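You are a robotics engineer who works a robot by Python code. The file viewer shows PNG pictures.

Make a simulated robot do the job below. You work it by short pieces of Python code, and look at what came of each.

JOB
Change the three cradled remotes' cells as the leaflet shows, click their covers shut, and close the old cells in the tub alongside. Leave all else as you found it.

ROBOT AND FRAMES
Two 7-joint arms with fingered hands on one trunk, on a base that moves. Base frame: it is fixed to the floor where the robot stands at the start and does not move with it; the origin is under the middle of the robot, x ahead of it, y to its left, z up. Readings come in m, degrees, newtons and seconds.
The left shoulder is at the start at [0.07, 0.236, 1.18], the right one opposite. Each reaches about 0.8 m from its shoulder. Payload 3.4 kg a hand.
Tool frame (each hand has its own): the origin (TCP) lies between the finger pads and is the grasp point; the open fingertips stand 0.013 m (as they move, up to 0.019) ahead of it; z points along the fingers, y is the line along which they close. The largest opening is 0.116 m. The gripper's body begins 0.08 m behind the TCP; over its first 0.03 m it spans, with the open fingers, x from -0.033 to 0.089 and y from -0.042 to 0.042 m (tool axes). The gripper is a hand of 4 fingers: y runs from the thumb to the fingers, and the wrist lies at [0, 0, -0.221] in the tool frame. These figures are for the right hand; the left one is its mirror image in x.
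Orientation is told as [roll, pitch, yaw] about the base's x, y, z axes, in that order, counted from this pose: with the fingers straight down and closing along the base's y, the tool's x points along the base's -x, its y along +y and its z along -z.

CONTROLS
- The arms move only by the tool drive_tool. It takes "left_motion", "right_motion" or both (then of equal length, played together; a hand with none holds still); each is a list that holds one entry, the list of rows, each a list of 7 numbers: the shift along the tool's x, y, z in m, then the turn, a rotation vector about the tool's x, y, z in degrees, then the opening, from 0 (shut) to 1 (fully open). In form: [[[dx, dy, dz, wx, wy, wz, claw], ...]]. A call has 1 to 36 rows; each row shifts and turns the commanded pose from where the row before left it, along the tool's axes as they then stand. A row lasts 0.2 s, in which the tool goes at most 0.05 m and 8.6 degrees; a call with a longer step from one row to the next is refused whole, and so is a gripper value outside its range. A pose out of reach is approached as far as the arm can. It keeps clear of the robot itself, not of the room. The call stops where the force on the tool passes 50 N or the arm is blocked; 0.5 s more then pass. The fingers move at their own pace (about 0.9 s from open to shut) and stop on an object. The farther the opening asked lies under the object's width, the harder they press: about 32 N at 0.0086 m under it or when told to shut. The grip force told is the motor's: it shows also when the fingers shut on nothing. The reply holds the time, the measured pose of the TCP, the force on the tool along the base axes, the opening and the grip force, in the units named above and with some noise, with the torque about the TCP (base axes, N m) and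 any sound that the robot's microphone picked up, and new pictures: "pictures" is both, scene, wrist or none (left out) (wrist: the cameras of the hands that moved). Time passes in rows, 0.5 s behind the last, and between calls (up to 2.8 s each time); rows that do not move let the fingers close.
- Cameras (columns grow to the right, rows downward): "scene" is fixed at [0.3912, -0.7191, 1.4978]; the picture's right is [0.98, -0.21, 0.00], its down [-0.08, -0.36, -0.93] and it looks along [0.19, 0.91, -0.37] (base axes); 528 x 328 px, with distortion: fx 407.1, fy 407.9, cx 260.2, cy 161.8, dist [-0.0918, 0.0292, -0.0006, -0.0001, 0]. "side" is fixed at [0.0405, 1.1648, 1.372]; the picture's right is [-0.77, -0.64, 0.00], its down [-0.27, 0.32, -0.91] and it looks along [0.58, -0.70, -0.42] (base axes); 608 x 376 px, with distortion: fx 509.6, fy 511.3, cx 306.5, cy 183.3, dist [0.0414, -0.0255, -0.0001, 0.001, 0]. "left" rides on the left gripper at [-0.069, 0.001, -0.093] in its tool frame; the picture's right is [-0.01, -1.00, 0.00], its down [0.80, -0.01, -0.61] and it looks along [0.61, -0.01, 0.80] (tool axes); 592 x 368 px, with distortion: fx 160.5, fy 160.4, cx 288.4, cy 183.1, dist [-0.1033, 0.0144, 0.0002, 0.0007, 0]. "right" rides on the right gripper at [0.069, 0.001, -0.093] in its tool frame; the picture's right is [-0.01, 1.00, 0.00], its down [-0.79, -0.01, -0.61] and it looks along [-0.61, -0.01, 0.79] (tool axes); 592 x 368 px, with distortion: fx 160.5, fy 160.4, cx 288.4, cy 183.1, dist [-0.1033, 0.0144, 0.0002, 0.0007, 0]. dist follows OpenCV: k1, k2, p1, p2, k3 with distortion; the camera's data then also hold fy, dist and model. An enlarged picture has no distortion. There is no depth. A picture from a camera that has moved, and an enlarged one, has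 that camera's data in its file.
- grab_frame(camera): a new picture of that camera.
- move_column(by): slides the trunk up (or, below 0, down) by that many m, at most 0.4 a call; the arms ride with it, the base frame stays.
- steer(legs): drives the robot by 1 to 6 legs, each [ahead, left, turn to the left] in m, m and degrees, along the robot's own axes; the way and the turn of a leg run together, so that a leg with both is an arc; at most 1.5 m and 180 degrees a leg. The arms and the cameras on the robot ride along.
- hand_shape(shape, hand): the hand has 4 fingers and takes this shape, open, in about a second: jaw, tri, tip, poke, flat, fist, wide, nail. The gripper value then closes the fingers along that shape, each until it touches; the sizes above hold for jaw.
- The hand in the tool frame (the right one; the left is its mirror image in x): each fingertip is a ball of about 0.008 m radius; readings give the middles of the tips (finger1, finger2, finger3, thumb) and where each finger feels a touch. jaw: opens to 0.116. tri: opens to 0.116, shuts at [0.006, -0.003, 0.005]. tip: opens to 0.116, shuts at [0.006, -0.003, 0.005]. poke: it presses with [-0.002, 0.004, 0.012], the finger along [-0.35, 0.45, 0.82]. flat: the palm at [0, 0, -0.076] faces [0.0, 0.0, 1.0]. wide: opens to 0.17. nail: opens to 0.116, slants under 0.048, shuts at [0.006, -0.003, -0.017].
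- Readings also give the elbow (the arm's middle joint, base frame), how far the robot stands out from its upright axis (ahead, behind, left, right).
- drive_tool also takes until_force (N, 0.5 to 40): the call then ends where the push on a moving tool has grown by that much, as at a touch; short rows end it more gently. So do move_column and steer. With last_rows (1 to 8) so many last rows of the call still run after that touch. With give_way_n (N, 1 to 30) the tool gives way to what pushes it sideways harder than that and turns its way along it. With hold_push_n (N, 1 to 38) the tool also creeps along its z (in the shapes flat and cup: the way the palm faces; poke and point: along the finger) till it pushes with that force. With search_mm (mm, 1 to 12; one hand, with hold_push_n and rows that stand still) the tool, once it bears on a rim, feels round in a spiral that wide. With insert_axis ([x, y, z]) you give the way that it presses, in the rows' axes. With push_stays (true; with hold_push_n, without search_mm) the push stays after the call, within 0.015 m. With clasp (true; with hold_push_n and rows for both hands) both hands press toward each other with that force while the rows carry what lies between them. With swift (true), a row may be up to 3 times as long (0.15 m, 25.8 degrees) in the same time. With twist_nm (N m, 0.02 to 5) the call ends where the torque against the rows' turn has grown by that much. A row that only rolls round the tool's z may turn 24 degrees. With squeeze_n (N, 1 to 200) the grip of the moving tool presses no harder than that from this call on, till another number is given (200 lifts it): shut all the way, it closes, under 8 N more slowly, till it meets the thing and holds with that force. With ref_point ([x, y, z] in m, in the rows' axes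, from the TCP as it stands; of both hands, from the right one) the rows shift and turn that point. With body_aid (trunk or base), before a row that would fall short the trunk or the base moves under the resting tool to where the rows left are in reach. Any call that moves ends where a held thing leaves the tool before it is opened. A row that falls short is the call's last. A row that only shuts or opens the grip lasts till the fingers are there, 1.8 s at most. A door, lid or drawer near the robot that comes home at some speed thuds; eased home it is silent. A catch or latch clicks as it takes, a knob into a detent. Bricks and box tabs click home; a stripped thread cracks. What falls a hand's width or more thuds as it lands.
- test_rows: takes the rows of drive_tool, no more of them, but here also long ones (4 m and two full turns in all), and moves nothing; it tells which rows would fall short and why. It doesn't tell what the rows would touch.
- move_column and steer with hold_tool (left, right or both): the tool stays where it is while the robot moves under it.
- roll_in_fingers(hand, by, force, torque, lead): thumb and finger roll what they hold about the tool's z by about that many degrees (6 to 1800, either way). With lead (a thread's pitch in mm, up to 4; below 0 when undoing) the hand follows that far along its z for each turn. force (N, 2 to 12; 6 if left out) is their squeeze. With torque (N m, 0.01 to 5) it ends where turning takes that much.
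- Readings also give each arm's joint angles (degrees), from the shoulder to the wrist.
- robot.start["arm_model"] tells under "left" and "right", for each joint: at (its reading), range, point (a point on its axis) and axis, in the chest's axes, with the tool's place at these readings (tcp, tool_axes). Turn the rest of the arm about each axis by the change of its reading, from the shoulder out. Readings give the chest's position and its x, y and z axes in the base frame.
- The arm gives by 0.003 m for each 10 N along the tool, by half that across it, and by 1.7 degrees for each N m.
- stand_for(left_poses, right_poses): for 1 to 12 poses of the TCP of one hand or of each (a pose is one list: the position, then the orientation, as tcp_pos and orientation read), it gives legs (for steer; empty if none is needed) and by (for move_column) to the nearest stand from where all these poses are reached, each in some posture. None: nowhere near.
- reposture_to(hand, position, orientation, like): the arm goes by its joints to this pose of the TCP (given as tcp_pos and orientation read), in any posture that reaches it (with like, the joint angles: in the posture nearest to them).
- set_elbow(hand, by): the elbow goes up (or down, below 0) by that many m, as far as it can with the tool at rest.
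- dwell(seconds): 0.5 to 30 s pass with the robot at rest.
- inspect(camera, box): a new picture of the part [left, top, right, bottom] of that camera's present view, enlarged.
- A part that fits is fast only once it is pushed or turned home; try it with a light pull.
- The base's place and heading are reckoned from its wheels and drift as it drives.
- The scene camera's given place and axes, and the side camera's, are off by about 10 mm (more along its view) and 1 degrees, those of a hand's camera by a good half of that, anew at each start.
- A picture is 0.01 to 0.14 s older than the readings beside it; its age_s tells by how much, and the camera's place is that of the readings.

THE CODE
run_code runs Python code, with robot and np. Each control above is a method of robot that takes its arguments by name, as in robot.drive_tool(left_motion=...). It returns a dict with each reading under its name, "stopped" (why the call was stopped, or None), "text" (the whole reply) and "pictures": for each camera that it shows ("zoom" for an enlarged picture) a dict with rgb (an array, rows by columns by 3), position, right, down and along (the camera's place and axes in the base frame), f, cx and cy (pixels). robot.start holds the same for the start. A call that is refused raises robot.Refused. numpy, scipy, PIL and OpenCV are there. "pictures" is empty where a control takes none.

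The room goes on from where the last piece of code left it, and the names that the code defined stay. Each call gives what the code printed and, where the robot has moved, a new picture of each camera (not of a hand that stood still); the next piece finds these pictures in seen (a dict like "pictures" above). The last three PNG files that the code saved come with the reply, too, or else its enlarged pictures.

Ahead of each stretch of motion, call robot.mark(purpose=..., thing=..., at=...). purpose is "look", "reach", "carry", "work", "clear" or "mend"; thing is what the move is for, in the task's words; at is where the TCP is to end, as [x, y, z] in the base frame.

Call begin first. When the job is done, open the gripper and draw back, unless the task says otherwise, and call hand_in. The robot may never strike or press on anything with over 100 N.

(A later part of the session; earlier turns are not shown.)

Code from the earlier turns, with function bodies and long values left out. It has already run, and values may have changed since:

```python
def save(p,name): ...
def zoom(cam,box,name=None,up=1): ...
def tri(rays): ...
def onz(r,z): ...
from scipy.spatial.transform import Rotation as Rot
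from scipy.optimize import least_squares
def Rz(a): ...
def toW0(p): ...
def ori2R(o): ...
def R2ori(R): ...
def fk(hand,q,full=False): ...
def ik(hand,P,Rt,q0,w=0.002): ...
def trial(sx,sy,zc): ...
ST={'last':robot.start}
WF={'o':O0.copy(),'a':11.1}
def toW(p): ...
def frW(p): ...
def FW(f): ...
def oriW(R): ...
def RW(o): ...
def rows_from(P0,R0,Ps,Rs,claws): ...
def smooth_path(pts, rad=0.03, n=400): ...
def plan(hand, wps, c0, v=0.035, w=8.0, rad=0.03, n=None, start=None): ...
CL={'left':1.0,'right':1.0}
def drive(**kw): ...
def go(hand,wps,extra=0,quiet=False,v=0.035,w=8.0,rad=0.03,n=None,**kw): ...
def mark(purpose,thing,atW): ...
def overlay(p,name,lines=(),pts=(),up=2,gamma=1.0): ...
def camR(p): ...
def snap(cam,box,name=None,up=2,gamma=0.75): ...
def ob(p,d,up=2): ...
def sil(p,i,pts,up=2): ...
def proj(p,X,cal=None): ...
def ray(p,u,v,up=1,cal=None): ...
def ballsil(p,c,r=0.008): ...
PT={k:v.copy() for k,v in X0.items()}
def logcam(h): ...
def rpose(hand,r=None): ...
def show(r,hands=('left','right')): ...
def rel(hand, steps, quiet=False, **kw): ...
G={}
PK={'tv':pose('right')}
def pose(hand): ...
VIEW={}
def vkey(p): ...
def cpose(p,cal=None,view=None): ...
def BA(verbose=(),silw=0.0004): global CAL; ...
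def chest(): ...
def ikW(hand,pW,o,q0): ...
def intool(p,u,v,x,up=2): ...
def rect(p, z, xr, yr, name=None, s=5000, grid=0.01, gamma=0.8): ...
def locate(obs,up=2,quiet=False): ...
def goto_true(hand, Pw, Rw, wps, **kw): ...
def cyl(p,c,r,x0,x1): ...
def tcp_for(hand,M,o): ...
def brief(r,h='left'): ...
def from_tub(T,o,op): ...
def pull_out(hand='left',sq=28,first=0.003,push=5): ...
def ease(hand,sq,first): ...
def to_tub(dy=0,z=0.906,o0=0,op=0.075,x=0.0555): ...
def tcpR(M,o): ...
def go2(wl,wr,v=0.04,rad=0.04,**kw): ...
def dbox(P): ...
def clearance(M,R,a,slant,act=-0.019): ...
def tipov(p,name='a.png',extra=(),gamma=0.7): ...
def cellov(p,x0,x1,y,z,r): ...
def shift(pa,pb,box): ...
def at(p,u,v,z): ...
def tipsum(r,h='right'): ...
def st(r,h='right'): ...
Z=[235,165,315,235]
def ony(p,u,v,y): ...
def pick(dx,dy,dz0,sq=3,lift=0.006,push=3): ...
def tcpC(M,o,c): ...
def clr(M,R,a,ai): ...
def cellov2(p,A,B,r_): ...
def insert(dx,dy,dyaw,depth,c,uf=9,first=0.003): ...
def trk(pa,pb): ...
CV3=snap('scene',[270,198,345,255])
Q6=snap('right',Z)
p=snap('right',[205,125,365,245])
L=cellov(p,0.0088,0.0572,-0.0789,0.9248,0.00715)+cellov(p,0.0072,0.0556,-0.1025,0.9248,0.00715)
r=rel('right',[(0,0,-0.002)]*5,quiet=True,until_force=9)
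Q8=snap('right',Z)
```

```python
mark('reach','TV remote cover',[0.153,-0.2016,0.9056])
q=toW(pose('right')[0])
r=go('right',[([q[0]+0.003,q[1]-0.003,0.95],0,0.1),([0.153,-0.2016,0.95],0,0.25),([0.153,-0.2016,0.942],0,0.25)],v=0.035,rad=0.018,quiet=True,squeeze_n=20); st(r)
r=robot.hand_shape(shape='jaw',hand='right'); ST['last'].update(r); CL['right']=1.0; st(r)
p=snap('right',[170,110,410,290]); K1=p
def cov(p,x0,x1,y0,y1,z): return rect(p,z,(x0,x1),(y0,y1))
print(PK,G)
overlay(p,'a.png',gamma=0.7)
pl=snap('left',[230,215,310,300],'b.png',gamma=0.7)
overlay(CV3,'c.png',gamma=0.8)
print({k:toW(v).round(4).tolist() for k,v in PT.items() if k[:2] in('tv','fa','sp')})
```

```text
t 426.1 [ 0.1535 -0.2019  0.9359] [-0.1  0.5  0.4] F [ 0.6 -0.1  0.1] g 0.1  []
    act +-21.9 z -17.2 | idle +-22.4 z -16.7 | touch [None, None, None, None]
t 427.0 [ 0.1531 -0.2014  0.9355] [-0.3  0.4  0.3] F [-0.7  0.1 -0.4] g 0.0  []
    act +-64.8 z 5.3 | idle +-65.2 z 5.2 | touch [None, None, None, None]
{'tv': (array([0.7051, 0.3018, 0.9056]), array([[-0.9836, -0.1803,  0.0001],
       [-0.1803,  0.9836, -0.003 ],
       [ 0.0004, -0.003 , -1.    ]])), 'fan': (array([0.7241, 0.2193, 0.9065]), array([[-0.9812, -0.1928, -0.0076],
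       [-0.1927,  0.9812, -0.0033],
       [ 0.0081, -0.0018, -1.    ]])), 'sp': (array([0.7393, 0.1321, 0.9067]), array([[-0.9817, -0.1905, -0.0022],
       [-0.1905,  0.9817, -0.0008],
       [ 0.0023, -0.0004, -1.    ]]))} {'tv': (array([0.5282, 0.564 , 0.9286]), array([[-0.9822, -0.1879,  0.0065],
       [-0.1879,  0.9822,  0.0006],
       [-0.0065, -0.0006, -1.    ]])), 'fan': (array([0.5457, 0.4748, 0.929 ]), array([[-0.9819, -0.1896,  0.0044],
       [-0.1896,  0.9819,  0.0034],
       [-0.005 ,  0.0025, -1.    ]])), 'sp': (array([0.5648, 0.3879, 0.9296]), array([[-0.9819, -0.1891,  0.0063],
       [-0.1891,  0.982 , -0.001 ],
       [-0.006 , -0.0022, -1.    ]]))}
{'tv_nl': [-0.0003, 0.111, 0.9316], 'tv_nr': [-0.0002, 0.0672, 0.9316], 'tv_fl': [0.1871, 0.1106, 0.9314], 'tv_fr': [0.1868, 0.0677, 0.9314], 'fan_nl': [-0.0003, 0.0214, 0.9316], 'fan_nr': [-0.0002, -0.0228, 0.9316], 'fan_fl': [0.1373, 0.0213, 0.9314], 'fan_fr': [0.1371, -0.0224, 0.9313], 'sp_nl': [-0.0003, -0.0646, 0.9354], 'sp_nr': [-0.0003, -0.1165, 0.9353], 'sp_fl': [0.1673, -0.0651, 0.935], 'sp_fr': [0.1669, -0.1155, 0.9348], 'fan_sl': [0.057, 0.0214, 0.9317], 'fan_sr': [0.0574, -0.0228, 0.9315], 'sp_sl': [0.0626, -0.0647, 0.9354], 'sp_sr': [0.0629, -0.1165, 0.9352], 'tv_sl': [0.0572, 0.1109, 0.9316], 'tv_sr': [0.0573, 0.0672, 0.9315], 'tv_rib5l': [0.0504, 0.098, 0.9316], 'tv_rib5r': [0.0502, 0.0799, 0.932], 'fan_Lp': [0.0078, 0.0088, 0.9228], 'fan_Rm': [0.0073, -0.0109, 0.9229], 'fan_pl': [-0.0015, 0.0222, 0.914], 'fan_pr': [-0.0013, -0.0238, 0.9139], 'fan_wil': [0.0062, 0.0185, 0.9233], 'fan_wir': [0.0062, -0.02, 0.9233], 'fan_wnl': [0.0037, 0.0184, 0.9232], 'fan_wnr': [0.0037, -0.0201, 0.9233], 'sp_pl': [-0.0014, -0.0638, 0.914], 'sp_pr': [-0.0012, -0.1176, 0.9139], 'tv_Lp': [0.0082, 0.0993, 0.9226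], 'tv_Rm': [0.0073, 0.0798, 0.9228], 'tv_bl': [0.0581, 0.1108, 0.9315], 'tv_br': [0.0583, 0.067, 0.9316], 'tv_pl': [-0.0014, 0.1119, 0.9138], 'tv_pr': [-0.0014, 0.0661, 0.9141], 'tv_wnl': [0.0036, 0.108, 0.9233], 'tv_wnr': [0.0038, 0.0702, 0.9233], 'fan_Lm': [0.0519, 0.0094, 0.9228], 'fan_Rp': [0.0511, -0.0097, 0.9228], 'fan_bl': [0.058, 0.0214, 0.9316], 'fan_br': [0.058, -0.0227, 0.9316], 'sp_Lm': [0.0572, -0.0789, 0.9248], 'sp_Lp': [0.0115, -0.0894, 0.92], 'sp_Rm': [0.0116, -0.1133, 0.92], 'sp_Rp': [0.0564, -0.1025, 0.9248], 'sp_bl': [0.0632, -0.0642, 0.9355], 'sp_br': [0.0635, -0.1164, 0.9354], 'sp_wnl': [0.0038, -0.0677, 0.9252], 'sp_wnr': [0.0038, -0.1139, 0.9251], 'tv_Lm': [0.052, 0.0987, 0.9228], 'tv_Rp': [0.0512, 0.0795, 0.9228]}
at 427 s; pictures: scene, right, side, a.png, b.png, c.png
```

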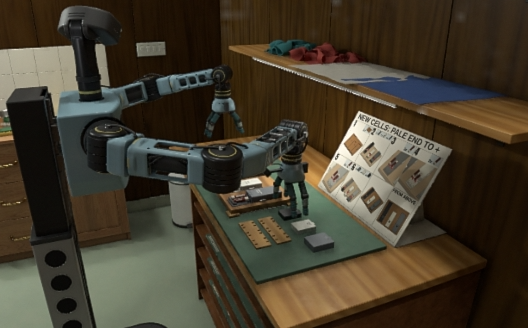

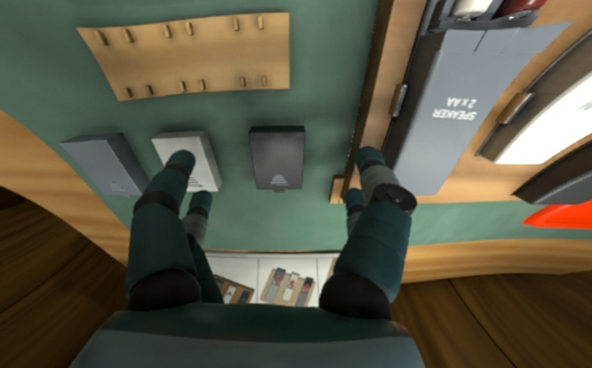

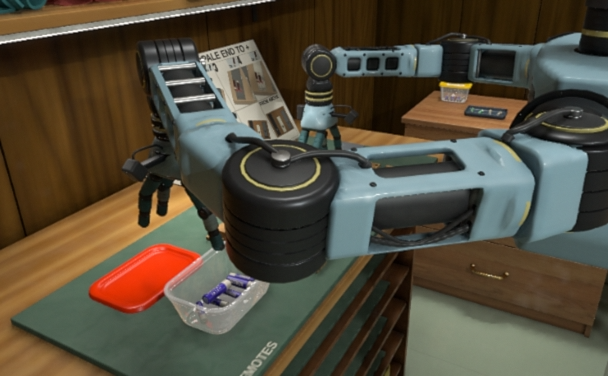

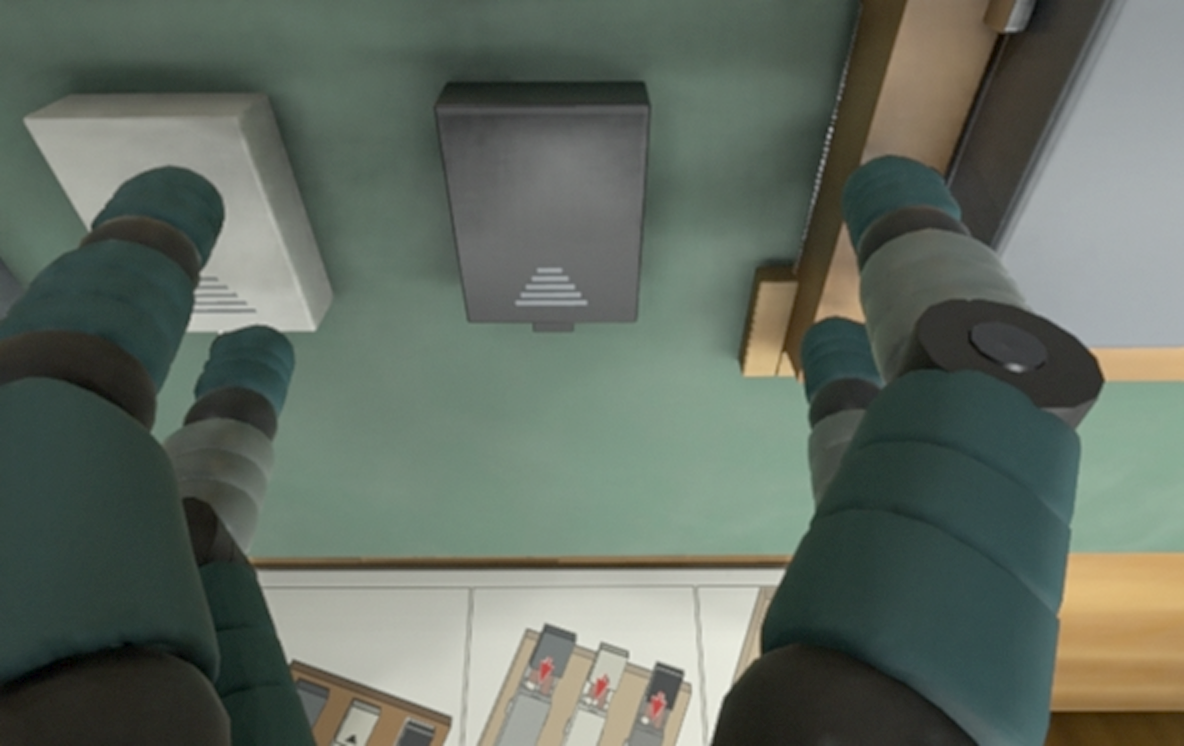

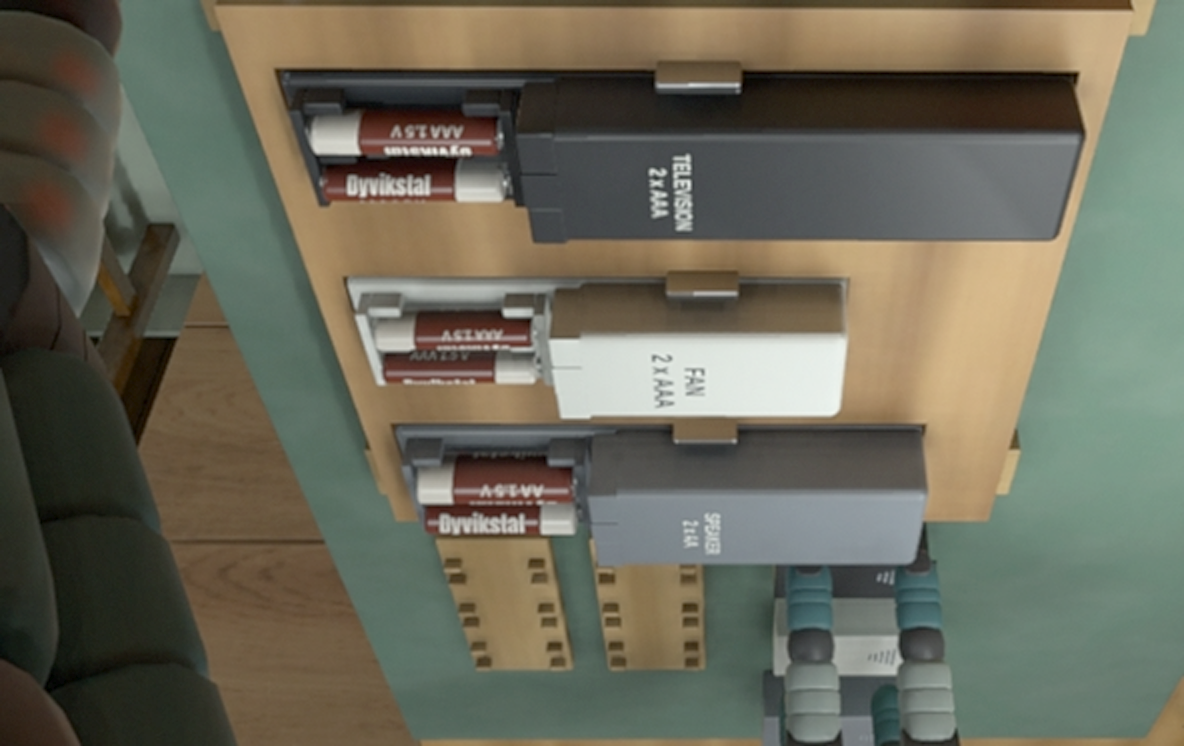

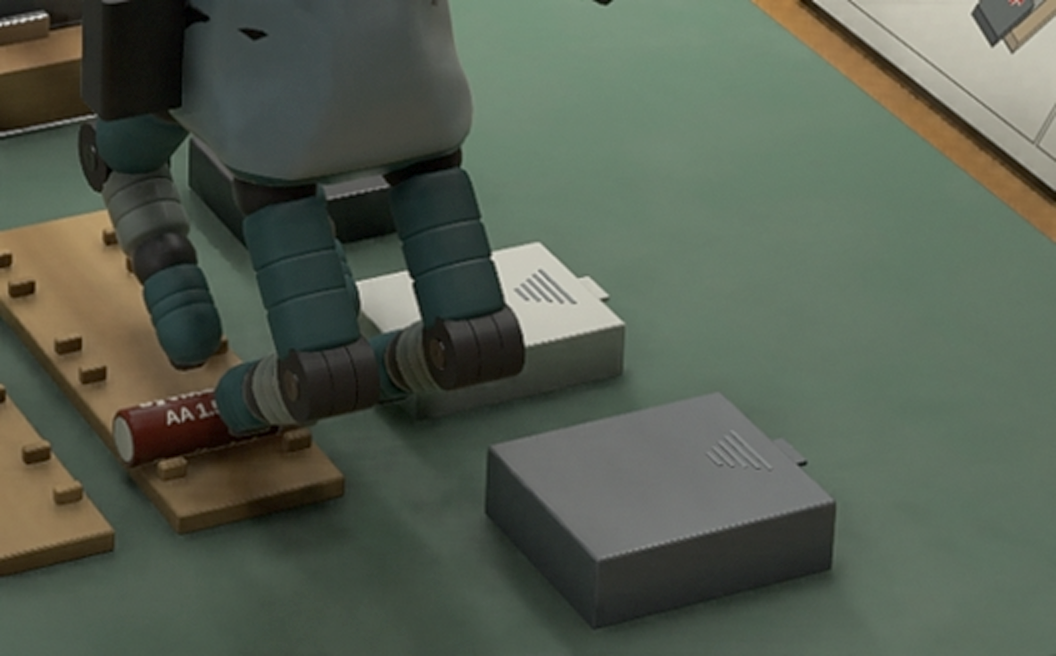

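```python
def coverpose(p,px,z):
    X=np.array([at(p,u,v,z) for u,v in px]); c=X.mean(0); d=(X[2]+X[3]-X[0]-X[1])/2; w=(X[1]+X[3]-X[0]-X[2])/2
    yaw=np.degrees(np.arctan2(d[1],d[0])); print('corners',X[:,:2].tolist(),'c',c.round(4),'len %.4f w %.4f yaw %.2f yaw(w) %.2f'%(np.linalg.norm(d),np.linalg.norm(w),yaw,np.degrees(np.arctan2(-w[0],w[1])))); return c,yaw
c,yw=coverpose(K1,[(435,107),(651,106),(468,322),(637,321)],0.9087)
T=toW(K1['P']); print(T,oriW(K1['R']))
```

```text
corners [[0.1234, -0.2221], [0.1235, -0.1788], [0.1793, -0.2227], [0.1793, -0.1793]] c [ 0.1514 -0.2007  0.9087] len 0.0559 w 0.0434 yaw -0.56 yaw(w) -0.07
[ 0.1526 -0.2011  0.9349] [-0.3541  0.4335  0.268 ]
at 427 s; pictures: none, as the robot has not moved
```

```python
Tg=np.array([0.152,-0.2007,0.9062])
r=goto_true('right',T,Rz(WF['a']).T@K1['R'],[(Tg+[0,0,0.014],-0.2,0.56),(Tg,-0.2,0.54)],v=0.008,rad=0.004,quiet=True,until_force=5); st(r)
r=rel('right',[(0,0,0,0.42),(0,0,0,0.3),(0,0,0,0.0)],quiet=True,squeeze_n=20); st(r); print(r['right_grip_width'],r['right_touch'])
ZC=[195,115,385,235]
K2=snap('right',ZC,'b.png',gamma=0.7); Tp=toW(pose('right')[0])
assert all(r['right_touch'])
mark('carry','TV remote cover',[0.0188,0.0891,0.9286])
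r=go('right',[([0.15,-0.198,0.957],0,0),([0.0185,0.08,0.957],0,0),([0.0185,0.0891,0.946],0,0)],v=0.035,rad=0.02,quiet=True); st(r)
K3=snap('right',ZC); overlay(K3,'a.png',pts=[proj(K3,PT['tv_'+k])[0] for k in ('bl','br','pl','pr','fl','fr')],gamma=0.6)
print({k:((proj(K3,PT['tv_'+k])[0]+0.5)*2-0.5).round(0) for k in ('bl','br','pl','pr','fl','fr')})
pl=snap('left',[225,215,290,260],'c.png',gamma=0.6)
```

```text
t 428.9 [ 0.1527 -0.2009  0.9079] [ 0.2  0.3 -0.2] F [-0.   0.3 -0.4] g 0.0  []
    act +-39.3 z 4.4 | idle +-39.1 z 4.8 | touch [None, None, None, None]
t 430.5 [ 0.1527 -0.2009  0.9081] [ 0.2  0.2 -0.2] F [-0.3 -0.1  0.1] g 19.8  []
    act +-27.3 z 3.9 | idle +-27.1 z 4.1 | touch [[21.8, 3.5], [22.5, 4.5], [-22.4, 4.2], [-22.2, 4.3]]
0.0402 [[0.0186, 0.0218, 0.0035], [-0.019, 0.0225, 0.0045], [-0.0191, -0.0224, 0.0042], [0.0197, -0.0222, 0.0043]]
t 433.5 [0.0194 0.0906 0.9451] [-0.1 -0.1 -0.2] F [-0.1  0.8  0.2] g 20.3  []
    act +-27.3 z 3.9 | idle +-27.1 z 4.1 | touch [[22.4, 4.1], [23.2, 3.9], [-21.6, 3.6], [-21.9, 3.9]]
{'bl': array([653., 565.]), 'br': array([381., 570.]), 'pl': array([667., 166.]), 'pr': array([331., 172.]), 'fl': array([637., 933.]), 'fr': array([462., 934.])}
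at 433 s; pictures: scene, right, side, b.png, a.png, c.png
```

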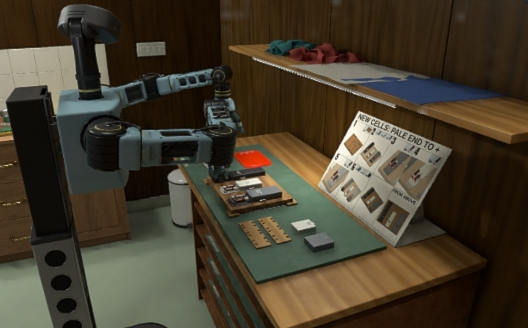

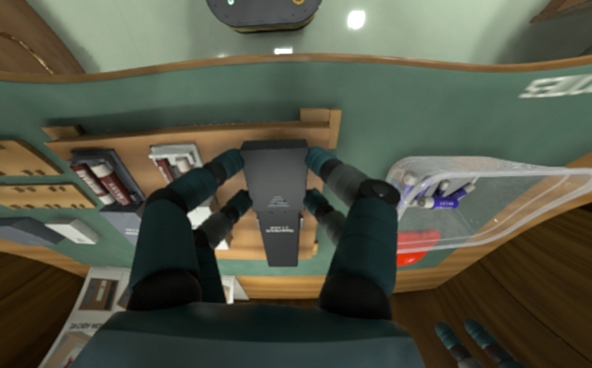

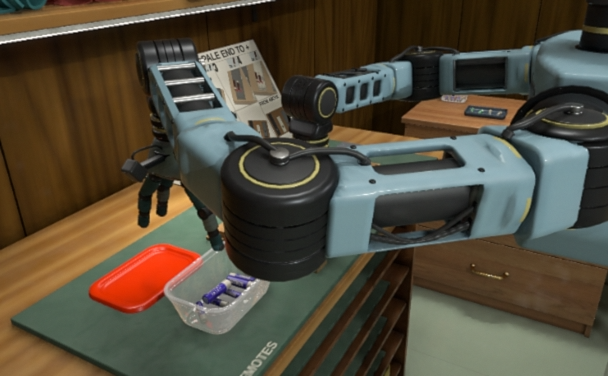

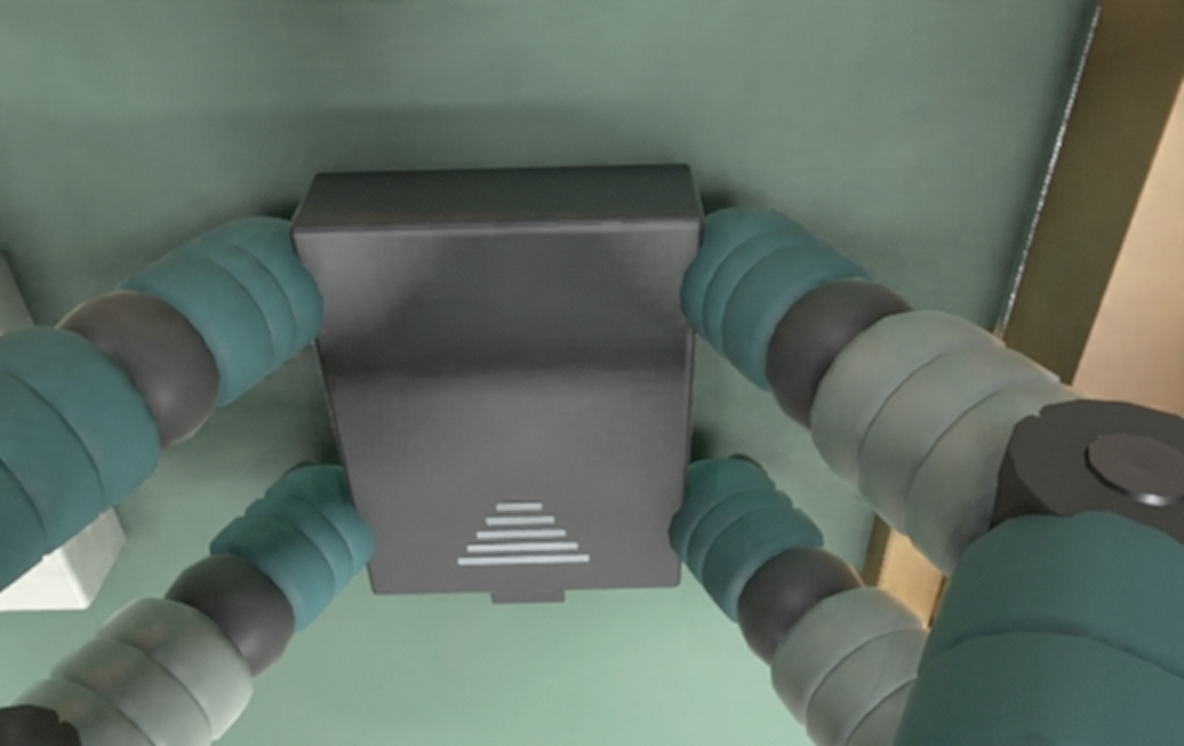

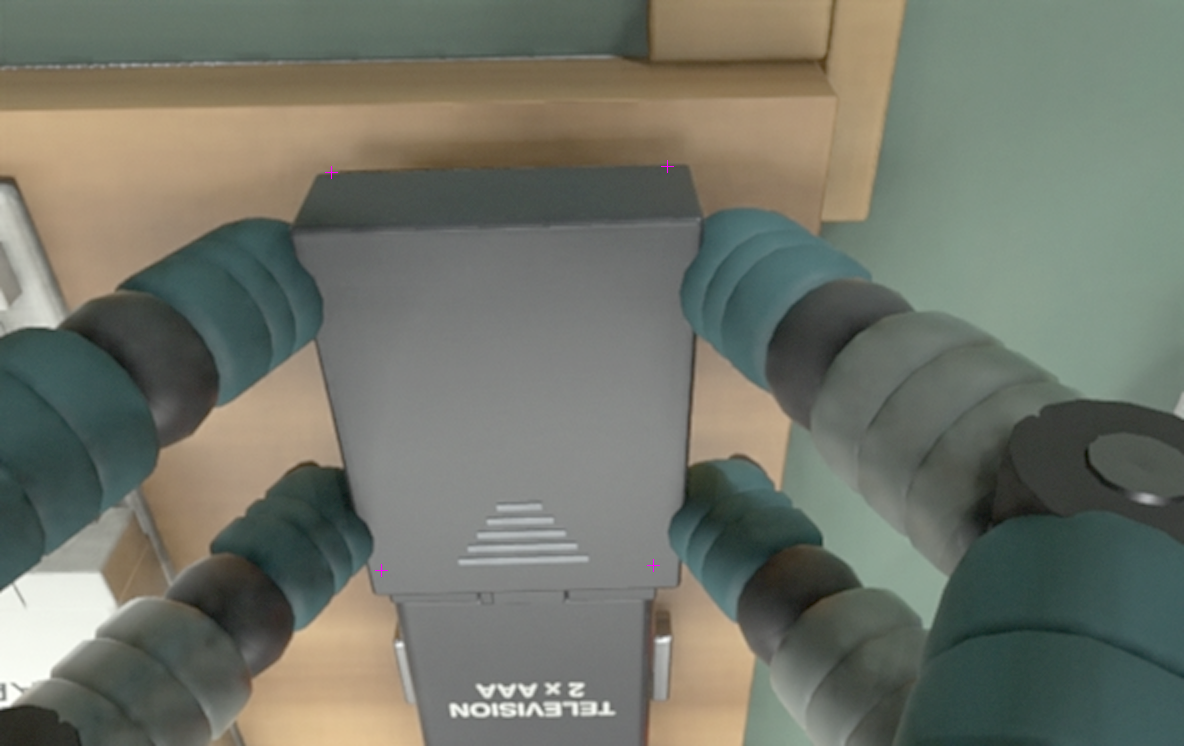

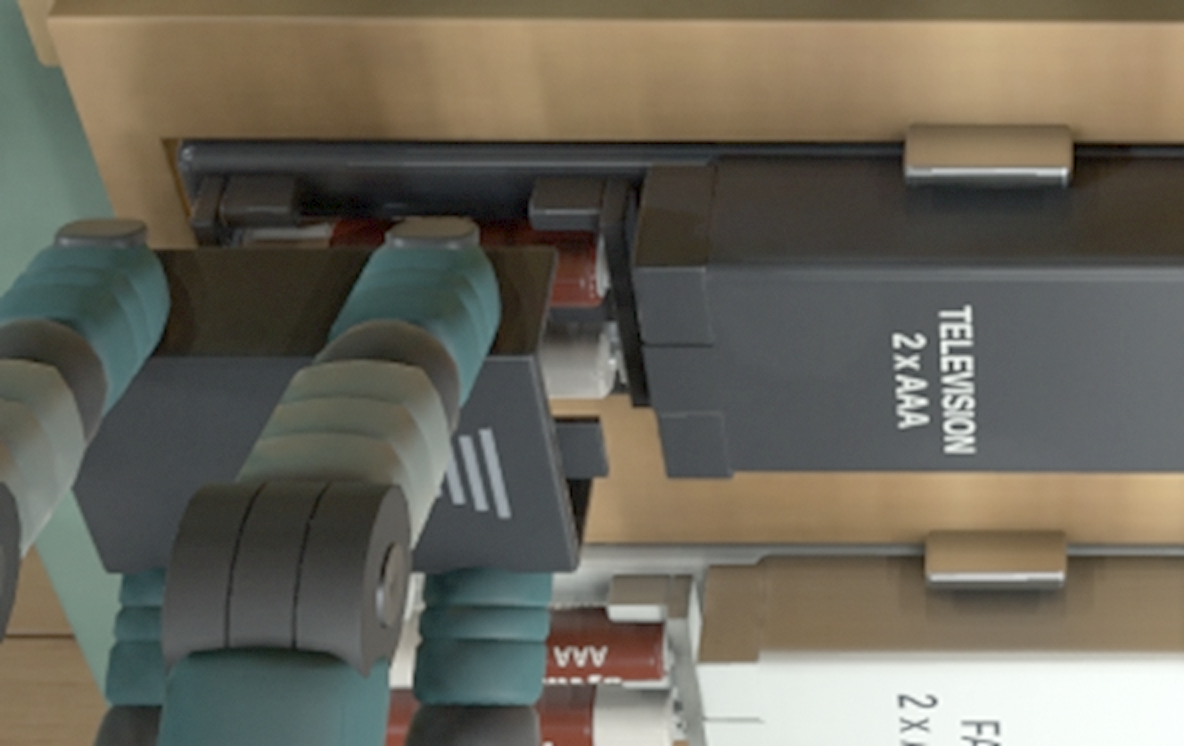

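```python
K4=snap('right',[190,120,380,280]); 
nm=['tv_fl','tv_fr','cr_nl','fan_pl','fan_fl','cr_fl']
overlay(K4,'a.png',pts=[proj(K4,PT[k])[0] for k in nm],gamma=0.6)
print({k:((proj(K4,PT[k])[0]+0.5)*2-0.5).round(0) for k in nm})
print({k:((proj(K3,PT[k])[0]+0.5)*2-0.5).round(0) for k in nm})
```

```text
{'tv_fl': array([651., 664.]), 'tv_fr': array([522., 665.]), 'cr_nl': array([796.,  48.]), 'fan_pl': array([190., 107.]), 'fan_fl': array([345., 588.]), 'cr_fl': array([712., 629.])}
{'tv_fl': array([637., 933.]), 'tv_fr': array([462., 934.]), 'cr_nl': array([834.,  96.]), 'fan_pl': array([ 12., 176.]), 'fan_fl': array([222., 830.]), 'cr_fl': array([720., 885.])}
at 433 s; pictures: a.png
```

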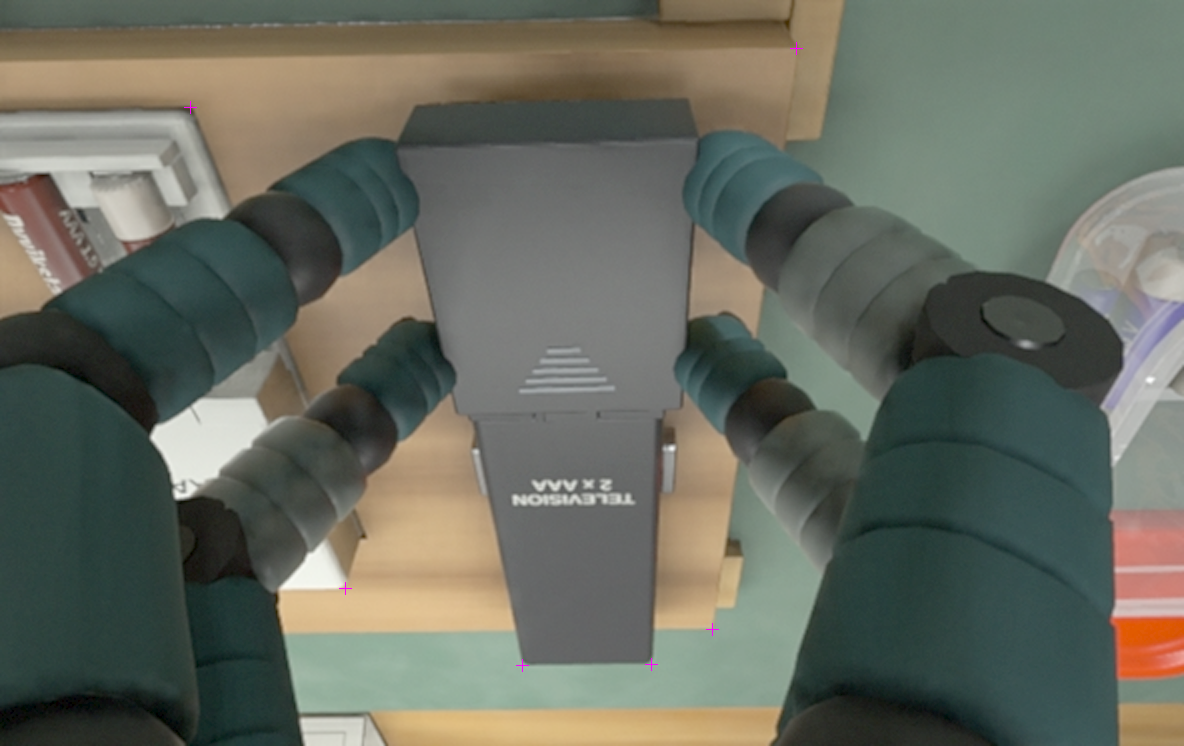

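```python
Pw,Rw=locate([(K4,{'tv_fl':(652,663),'tv_fr':(523,665),'cr_nl':(797,47),'fan_pl':(190,107),'fan_fl':(346,588),'cr_fl':(713,629)})])
VIEW[K3['vk']]=VIEW[K4['vk']]
def fitcover(p,top,bot,L,Wd,H):
    def X(x):
        R=Rot.from_euler('xyz',[x[4],x[5],x[3]],degrees=True).as_matrix()
        A=np.array([[0,-Wd/2,0],[0,Wd/2,0],[L,-Wd/2,0],[L,Wd/2,0],[0,-Wd/2,-H],[0,Wd/2,-H]])-[L/2,0,0]
        return x[:3]+A@R.T
    px=np.array(list(top)+list(bot),float)
    def f(x): return np.r_[((proj(p,np.array([frW(a) for a in X(x)]))+0.5)*2-0.5-px).ravel(),x[4:6]*2]
    s=least_squares(f,np.r_[toW(p['P']),0,0,0],x_scale=[.001,.001,.001,1,1,1]); print('centre',s.x[:3].round(4),'yaw,roll,pitch',s.x[3:].round(2),'res',s.fun[:12].round(1)); return s.x
cv=fitcover(K3,[(292,231),(702,219),(373,595),(681,586)],[(316,173),(690,164)],0.0575,0.044,0.0142)
print('body block',at(K3,391,603,0.9316),at(K3,656,598,0.9316))
locate([(pl,{'tv_bl':(634,266),'tv_br':(668,477),'tv_pl':(162,139),'fan_bl':(697,662),'cr_nl':(47,16)})])
print('cover far top corners',ony(pl,535,356,cv[1]+0.022),ony(pl,572,572,cv[1]-0.022),'bottom',ony(pl,556,248,cv[1]+0.022),'tongue',ony(pl,602,420,cv[1]+0.005))
```

```text
shift mm [ 0.11 -0.13 -0.1 ] rot [ 0.01 -0.03 -0.05] res [-0.1  0.5 -0.2 -0.1 -0.   0.   0.3 -0.1 -0.2  0.1 -0.  -0.3] 
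 true tcp [0.0198 0.0909 0.9449] ori [-0.17 -0.12 -0.26]
centre [0.0207 0.0914 0.9446] yaw,roll,pitch [ 0.14 -0.84  0.31] res [-2.3 -1.6  1.5 -0.4  1.5 -0.7 -1.   0.3  1.   1.6 -0.6  0.9]
body block [0.0663 0.0673 0.9316] [0.066  0.1113 0.9316]
shift mm [-3.02  0.96  0.45] rot [ 0.11  0.02 -0.02] res [-0.2  0.7  0.5  0.2  0.6 -1.5 -0.1 -0.6 -1.   0.8] 
 true tcp [0.1085 0.2908 1.0228] ori [-0.17  0.1  90.  ]
cover far top corners [0.0493 0.1134 0.945 ] [0.0485 0.0694 0.9456] bottom [0.0492 0.1134 0.9308] tongue [0.0545 0.0964 0.9422]
at 433 s; pictures: none, as the robot has not moved
```

```python
mark('work','TV remote cover',[0.028,0.0887,0.9315])
r=insert(0,-0.0022,0,0.0155,[0,0,0],uf=4)
K5=snap('right',ZC); overlay(K5,'a.png',pts=[proj(K5,PT['tv_'+k])[0] for k in ('bl','br','pl','pr')],gamma=0.6)
pl=snap('left',[235,218,280,252],'c.png',gamma=0.6)
```

```text
t 435.7 [0.0199 0.089  0.9317] [-0.  -0.1 -0.2] F [-1.1  0.2  0. ] g 20.1  []
    act +-27.1 z 4.8 | idle +-27.1 z 4.1 | touch [[22.1, 3.8], [23.1, 3.8], [-21.8, 3.7], [-22.1, 4.0]]
at 436 s; pictures: scene, right, side, a.png, c.png
```

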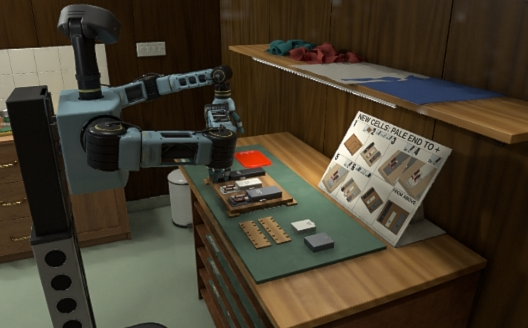

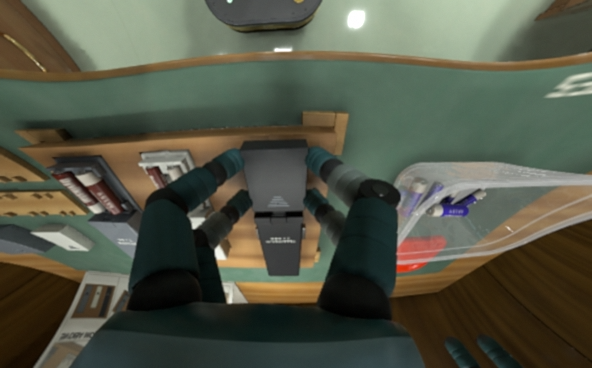

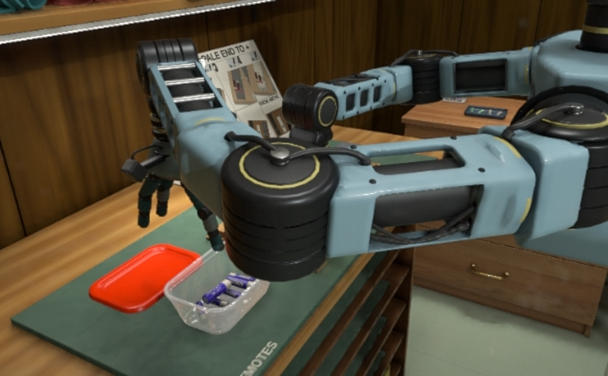

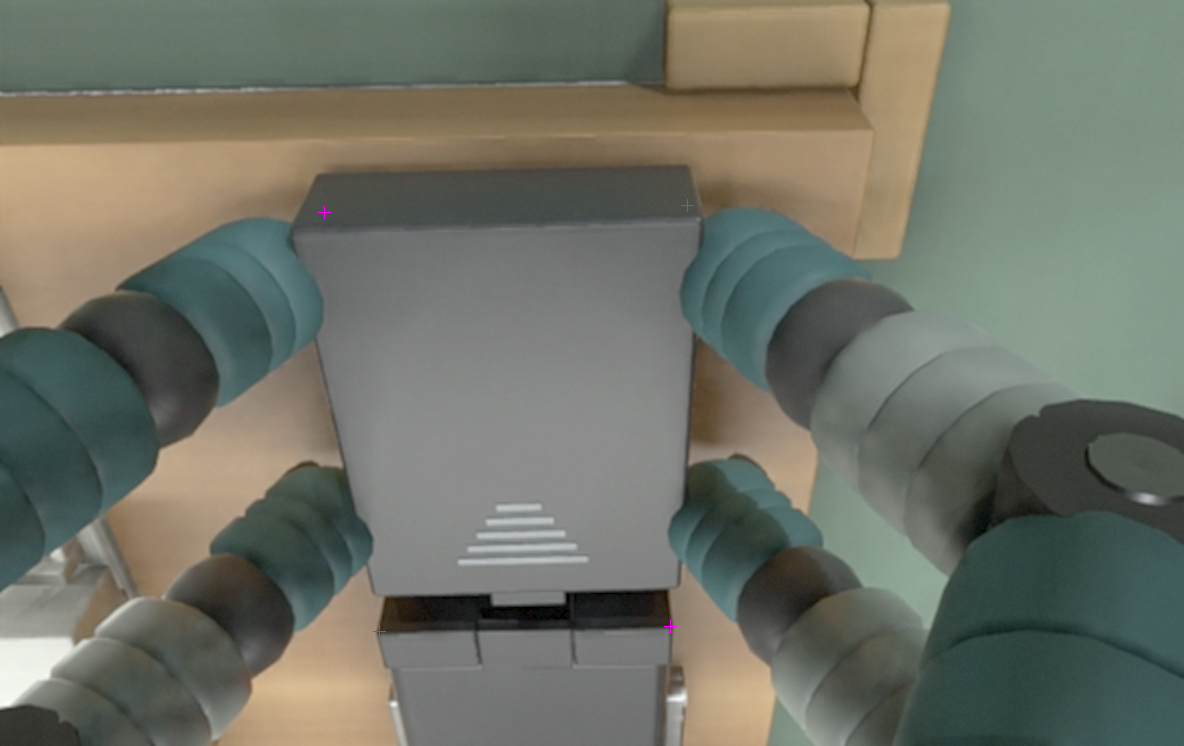

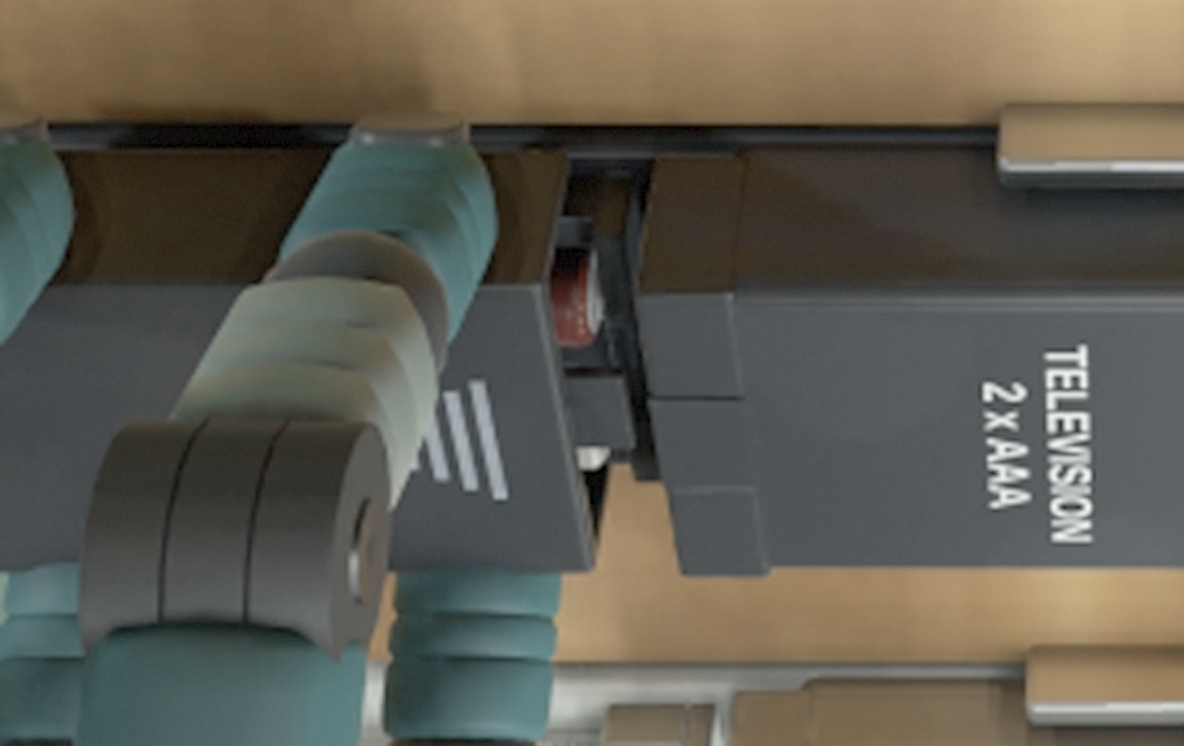

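```python
r=rel('right',[(0.003,0,0),(0.002,0,0),(0.002,0,0),(0.0015,0,0),(0.001,0,0),(0.001,0,0),(0.001,0,0)],quiet=True,until_force=12); st(r)
K6=snap('right',ZC); overlay(K6,'a.png',gamma=0.6)
pl=snap('left',[235,218,280,252],'c.png',gamma=0.6)
```

```text
t 437.4 [0.0275 0.088  0.9318] [ 0.1 -0.1 -0.2] F [-9.8 -1.   1. ] g 19.9  ['heard: snap']
    act +-27.1 z 4.8 | idle +-27.1 z 4.1 | touch [[21.7, 4.4], [22.3, 3.8], [-22.6, 3.8], [-22.5, 3.8]]
at 437 s; pictures: scene, right, side, a.png, c.png
```

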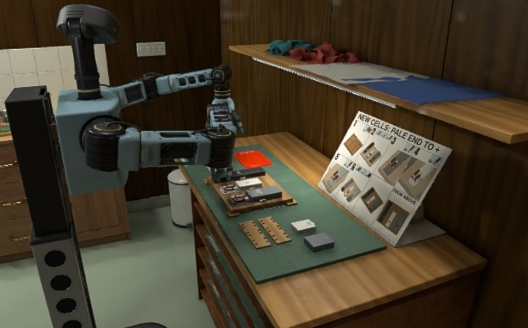

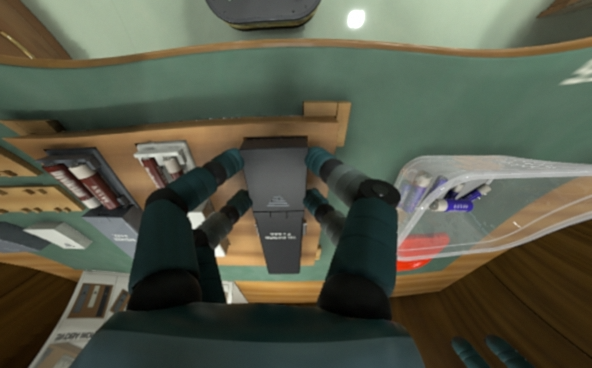

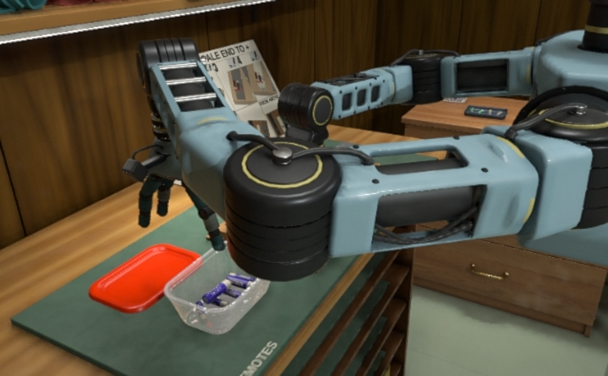

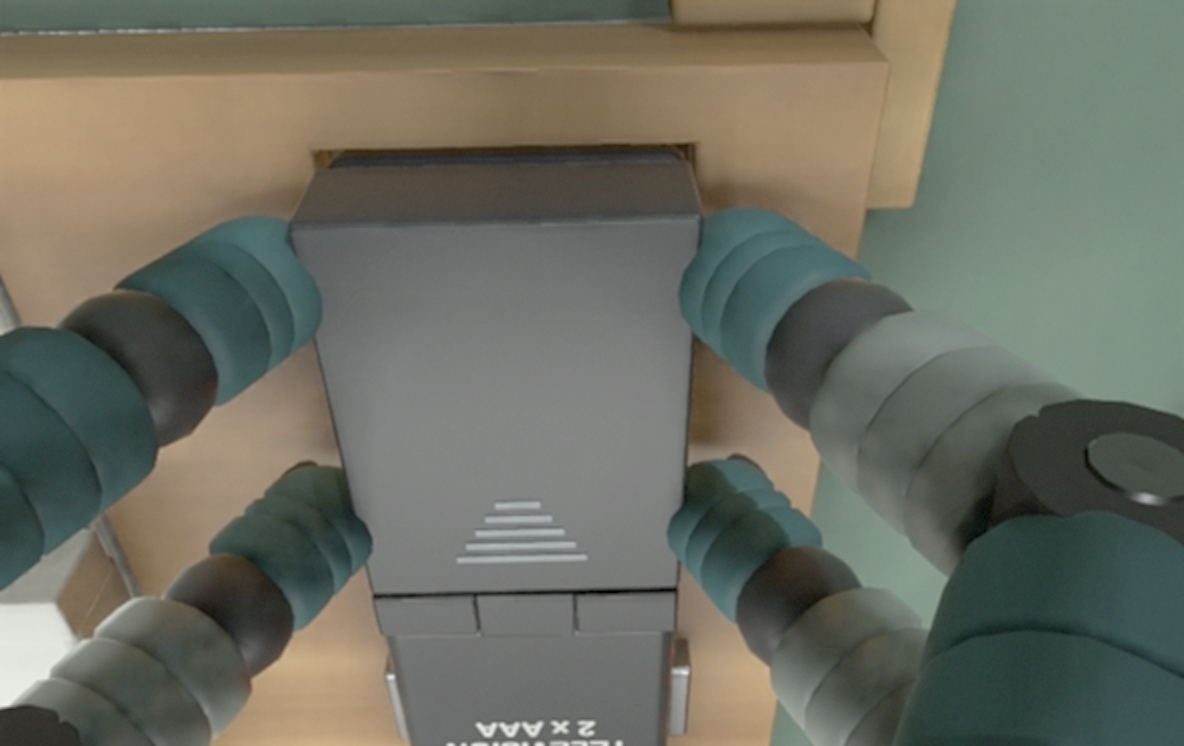

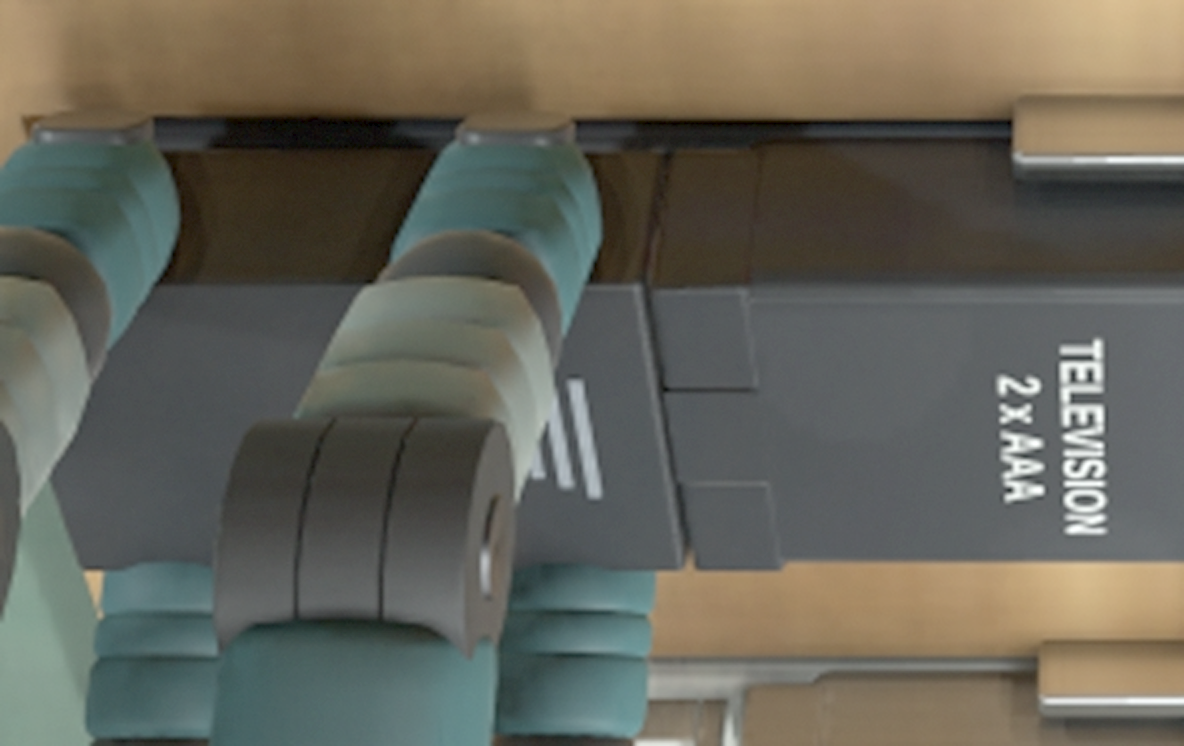

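```python
r=rel('right',[(-0.0025,0,0),(-0.0012,0,0),(-0.001,0,0),(0,0,0),(0,0,0)],quiet=True); st(r)
K7=snap('right',ZC); overlay(K7,'a.png',gamma=0.6)
```

```text
t 438.5 [0.027  0.0887 0.9317] [ 0.  -0.2 -0.2] F [2.5 0.4 1.7] g 20.1  []
    act +-27.1 z 4.8 | idle +-27.1 z 4.1 | touch [[21.5, 4.1], [23.0, 3.9], [-22.0, 3.3], [-22.1, 4.3]]
at 439 s; pictures: scene, side, a.png
```

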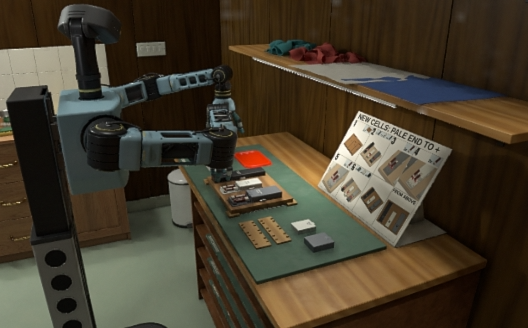

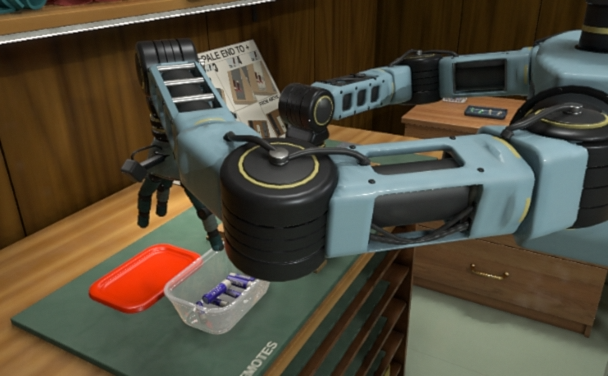

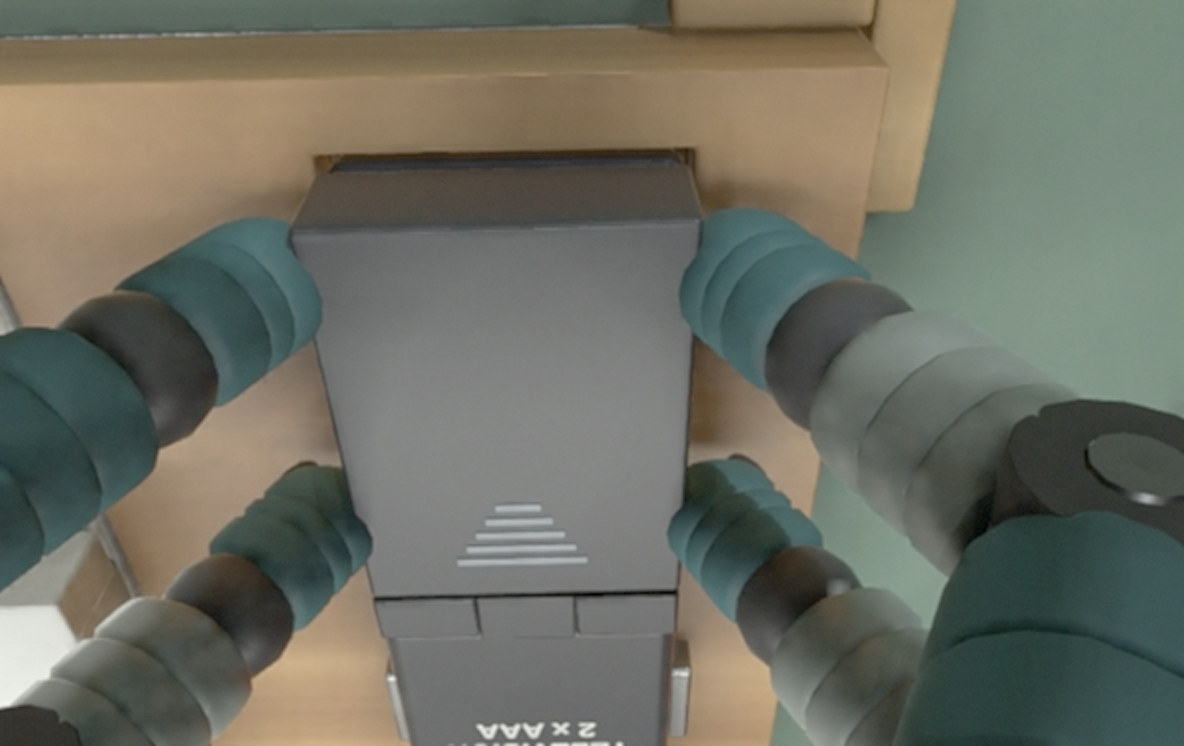

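```python
mark('clear','TV remote cover',[0.028,0.0887,0.96])
r=rel('right',[(0.0005,0,0,0.54),(0,0,0,0.54)],quiet=True); st(r)
mark('reach','fan remote cover',[0.155,-0.2863,0.907])
q=toW(pose('right')[0])
r=go('right',[([q[0],q[1],0.962],0,0.56),([0.155,-0.2863,0.962],0,0.56),([0.155,-0.2863,0.926],0,0.56)],v=0.04,rad=0.022,quiet=True); st(r)
K1=snap('right',[185,100,395,240],'a.png',gamma=0.9)
pl=snap('left',[225,215,300,270],'c.png',gamma=0.6)
```

```text
t 439.9 [0.0268 0.0885 0.9303] [-0.1 -0.2 -0.2] F [-0.  -0.7 -0.6] g 0.1  []
    act +-39.4 z 4.7 | idle +-39.1 z 4.8 | touch [None, None, None, None]
t 443.7 [ 0.1545 -0.2882  0.9258] [ 0.  -0.2 -0.2] F [-0.7 -0.7  0.4] g 0.0  []
    act +-40.7 z 4.1 | idle +-39.9 z 4.4 | touch [None, None, None, None]
at 444 s; pictures: scene, right, side, a.png, c.png
```

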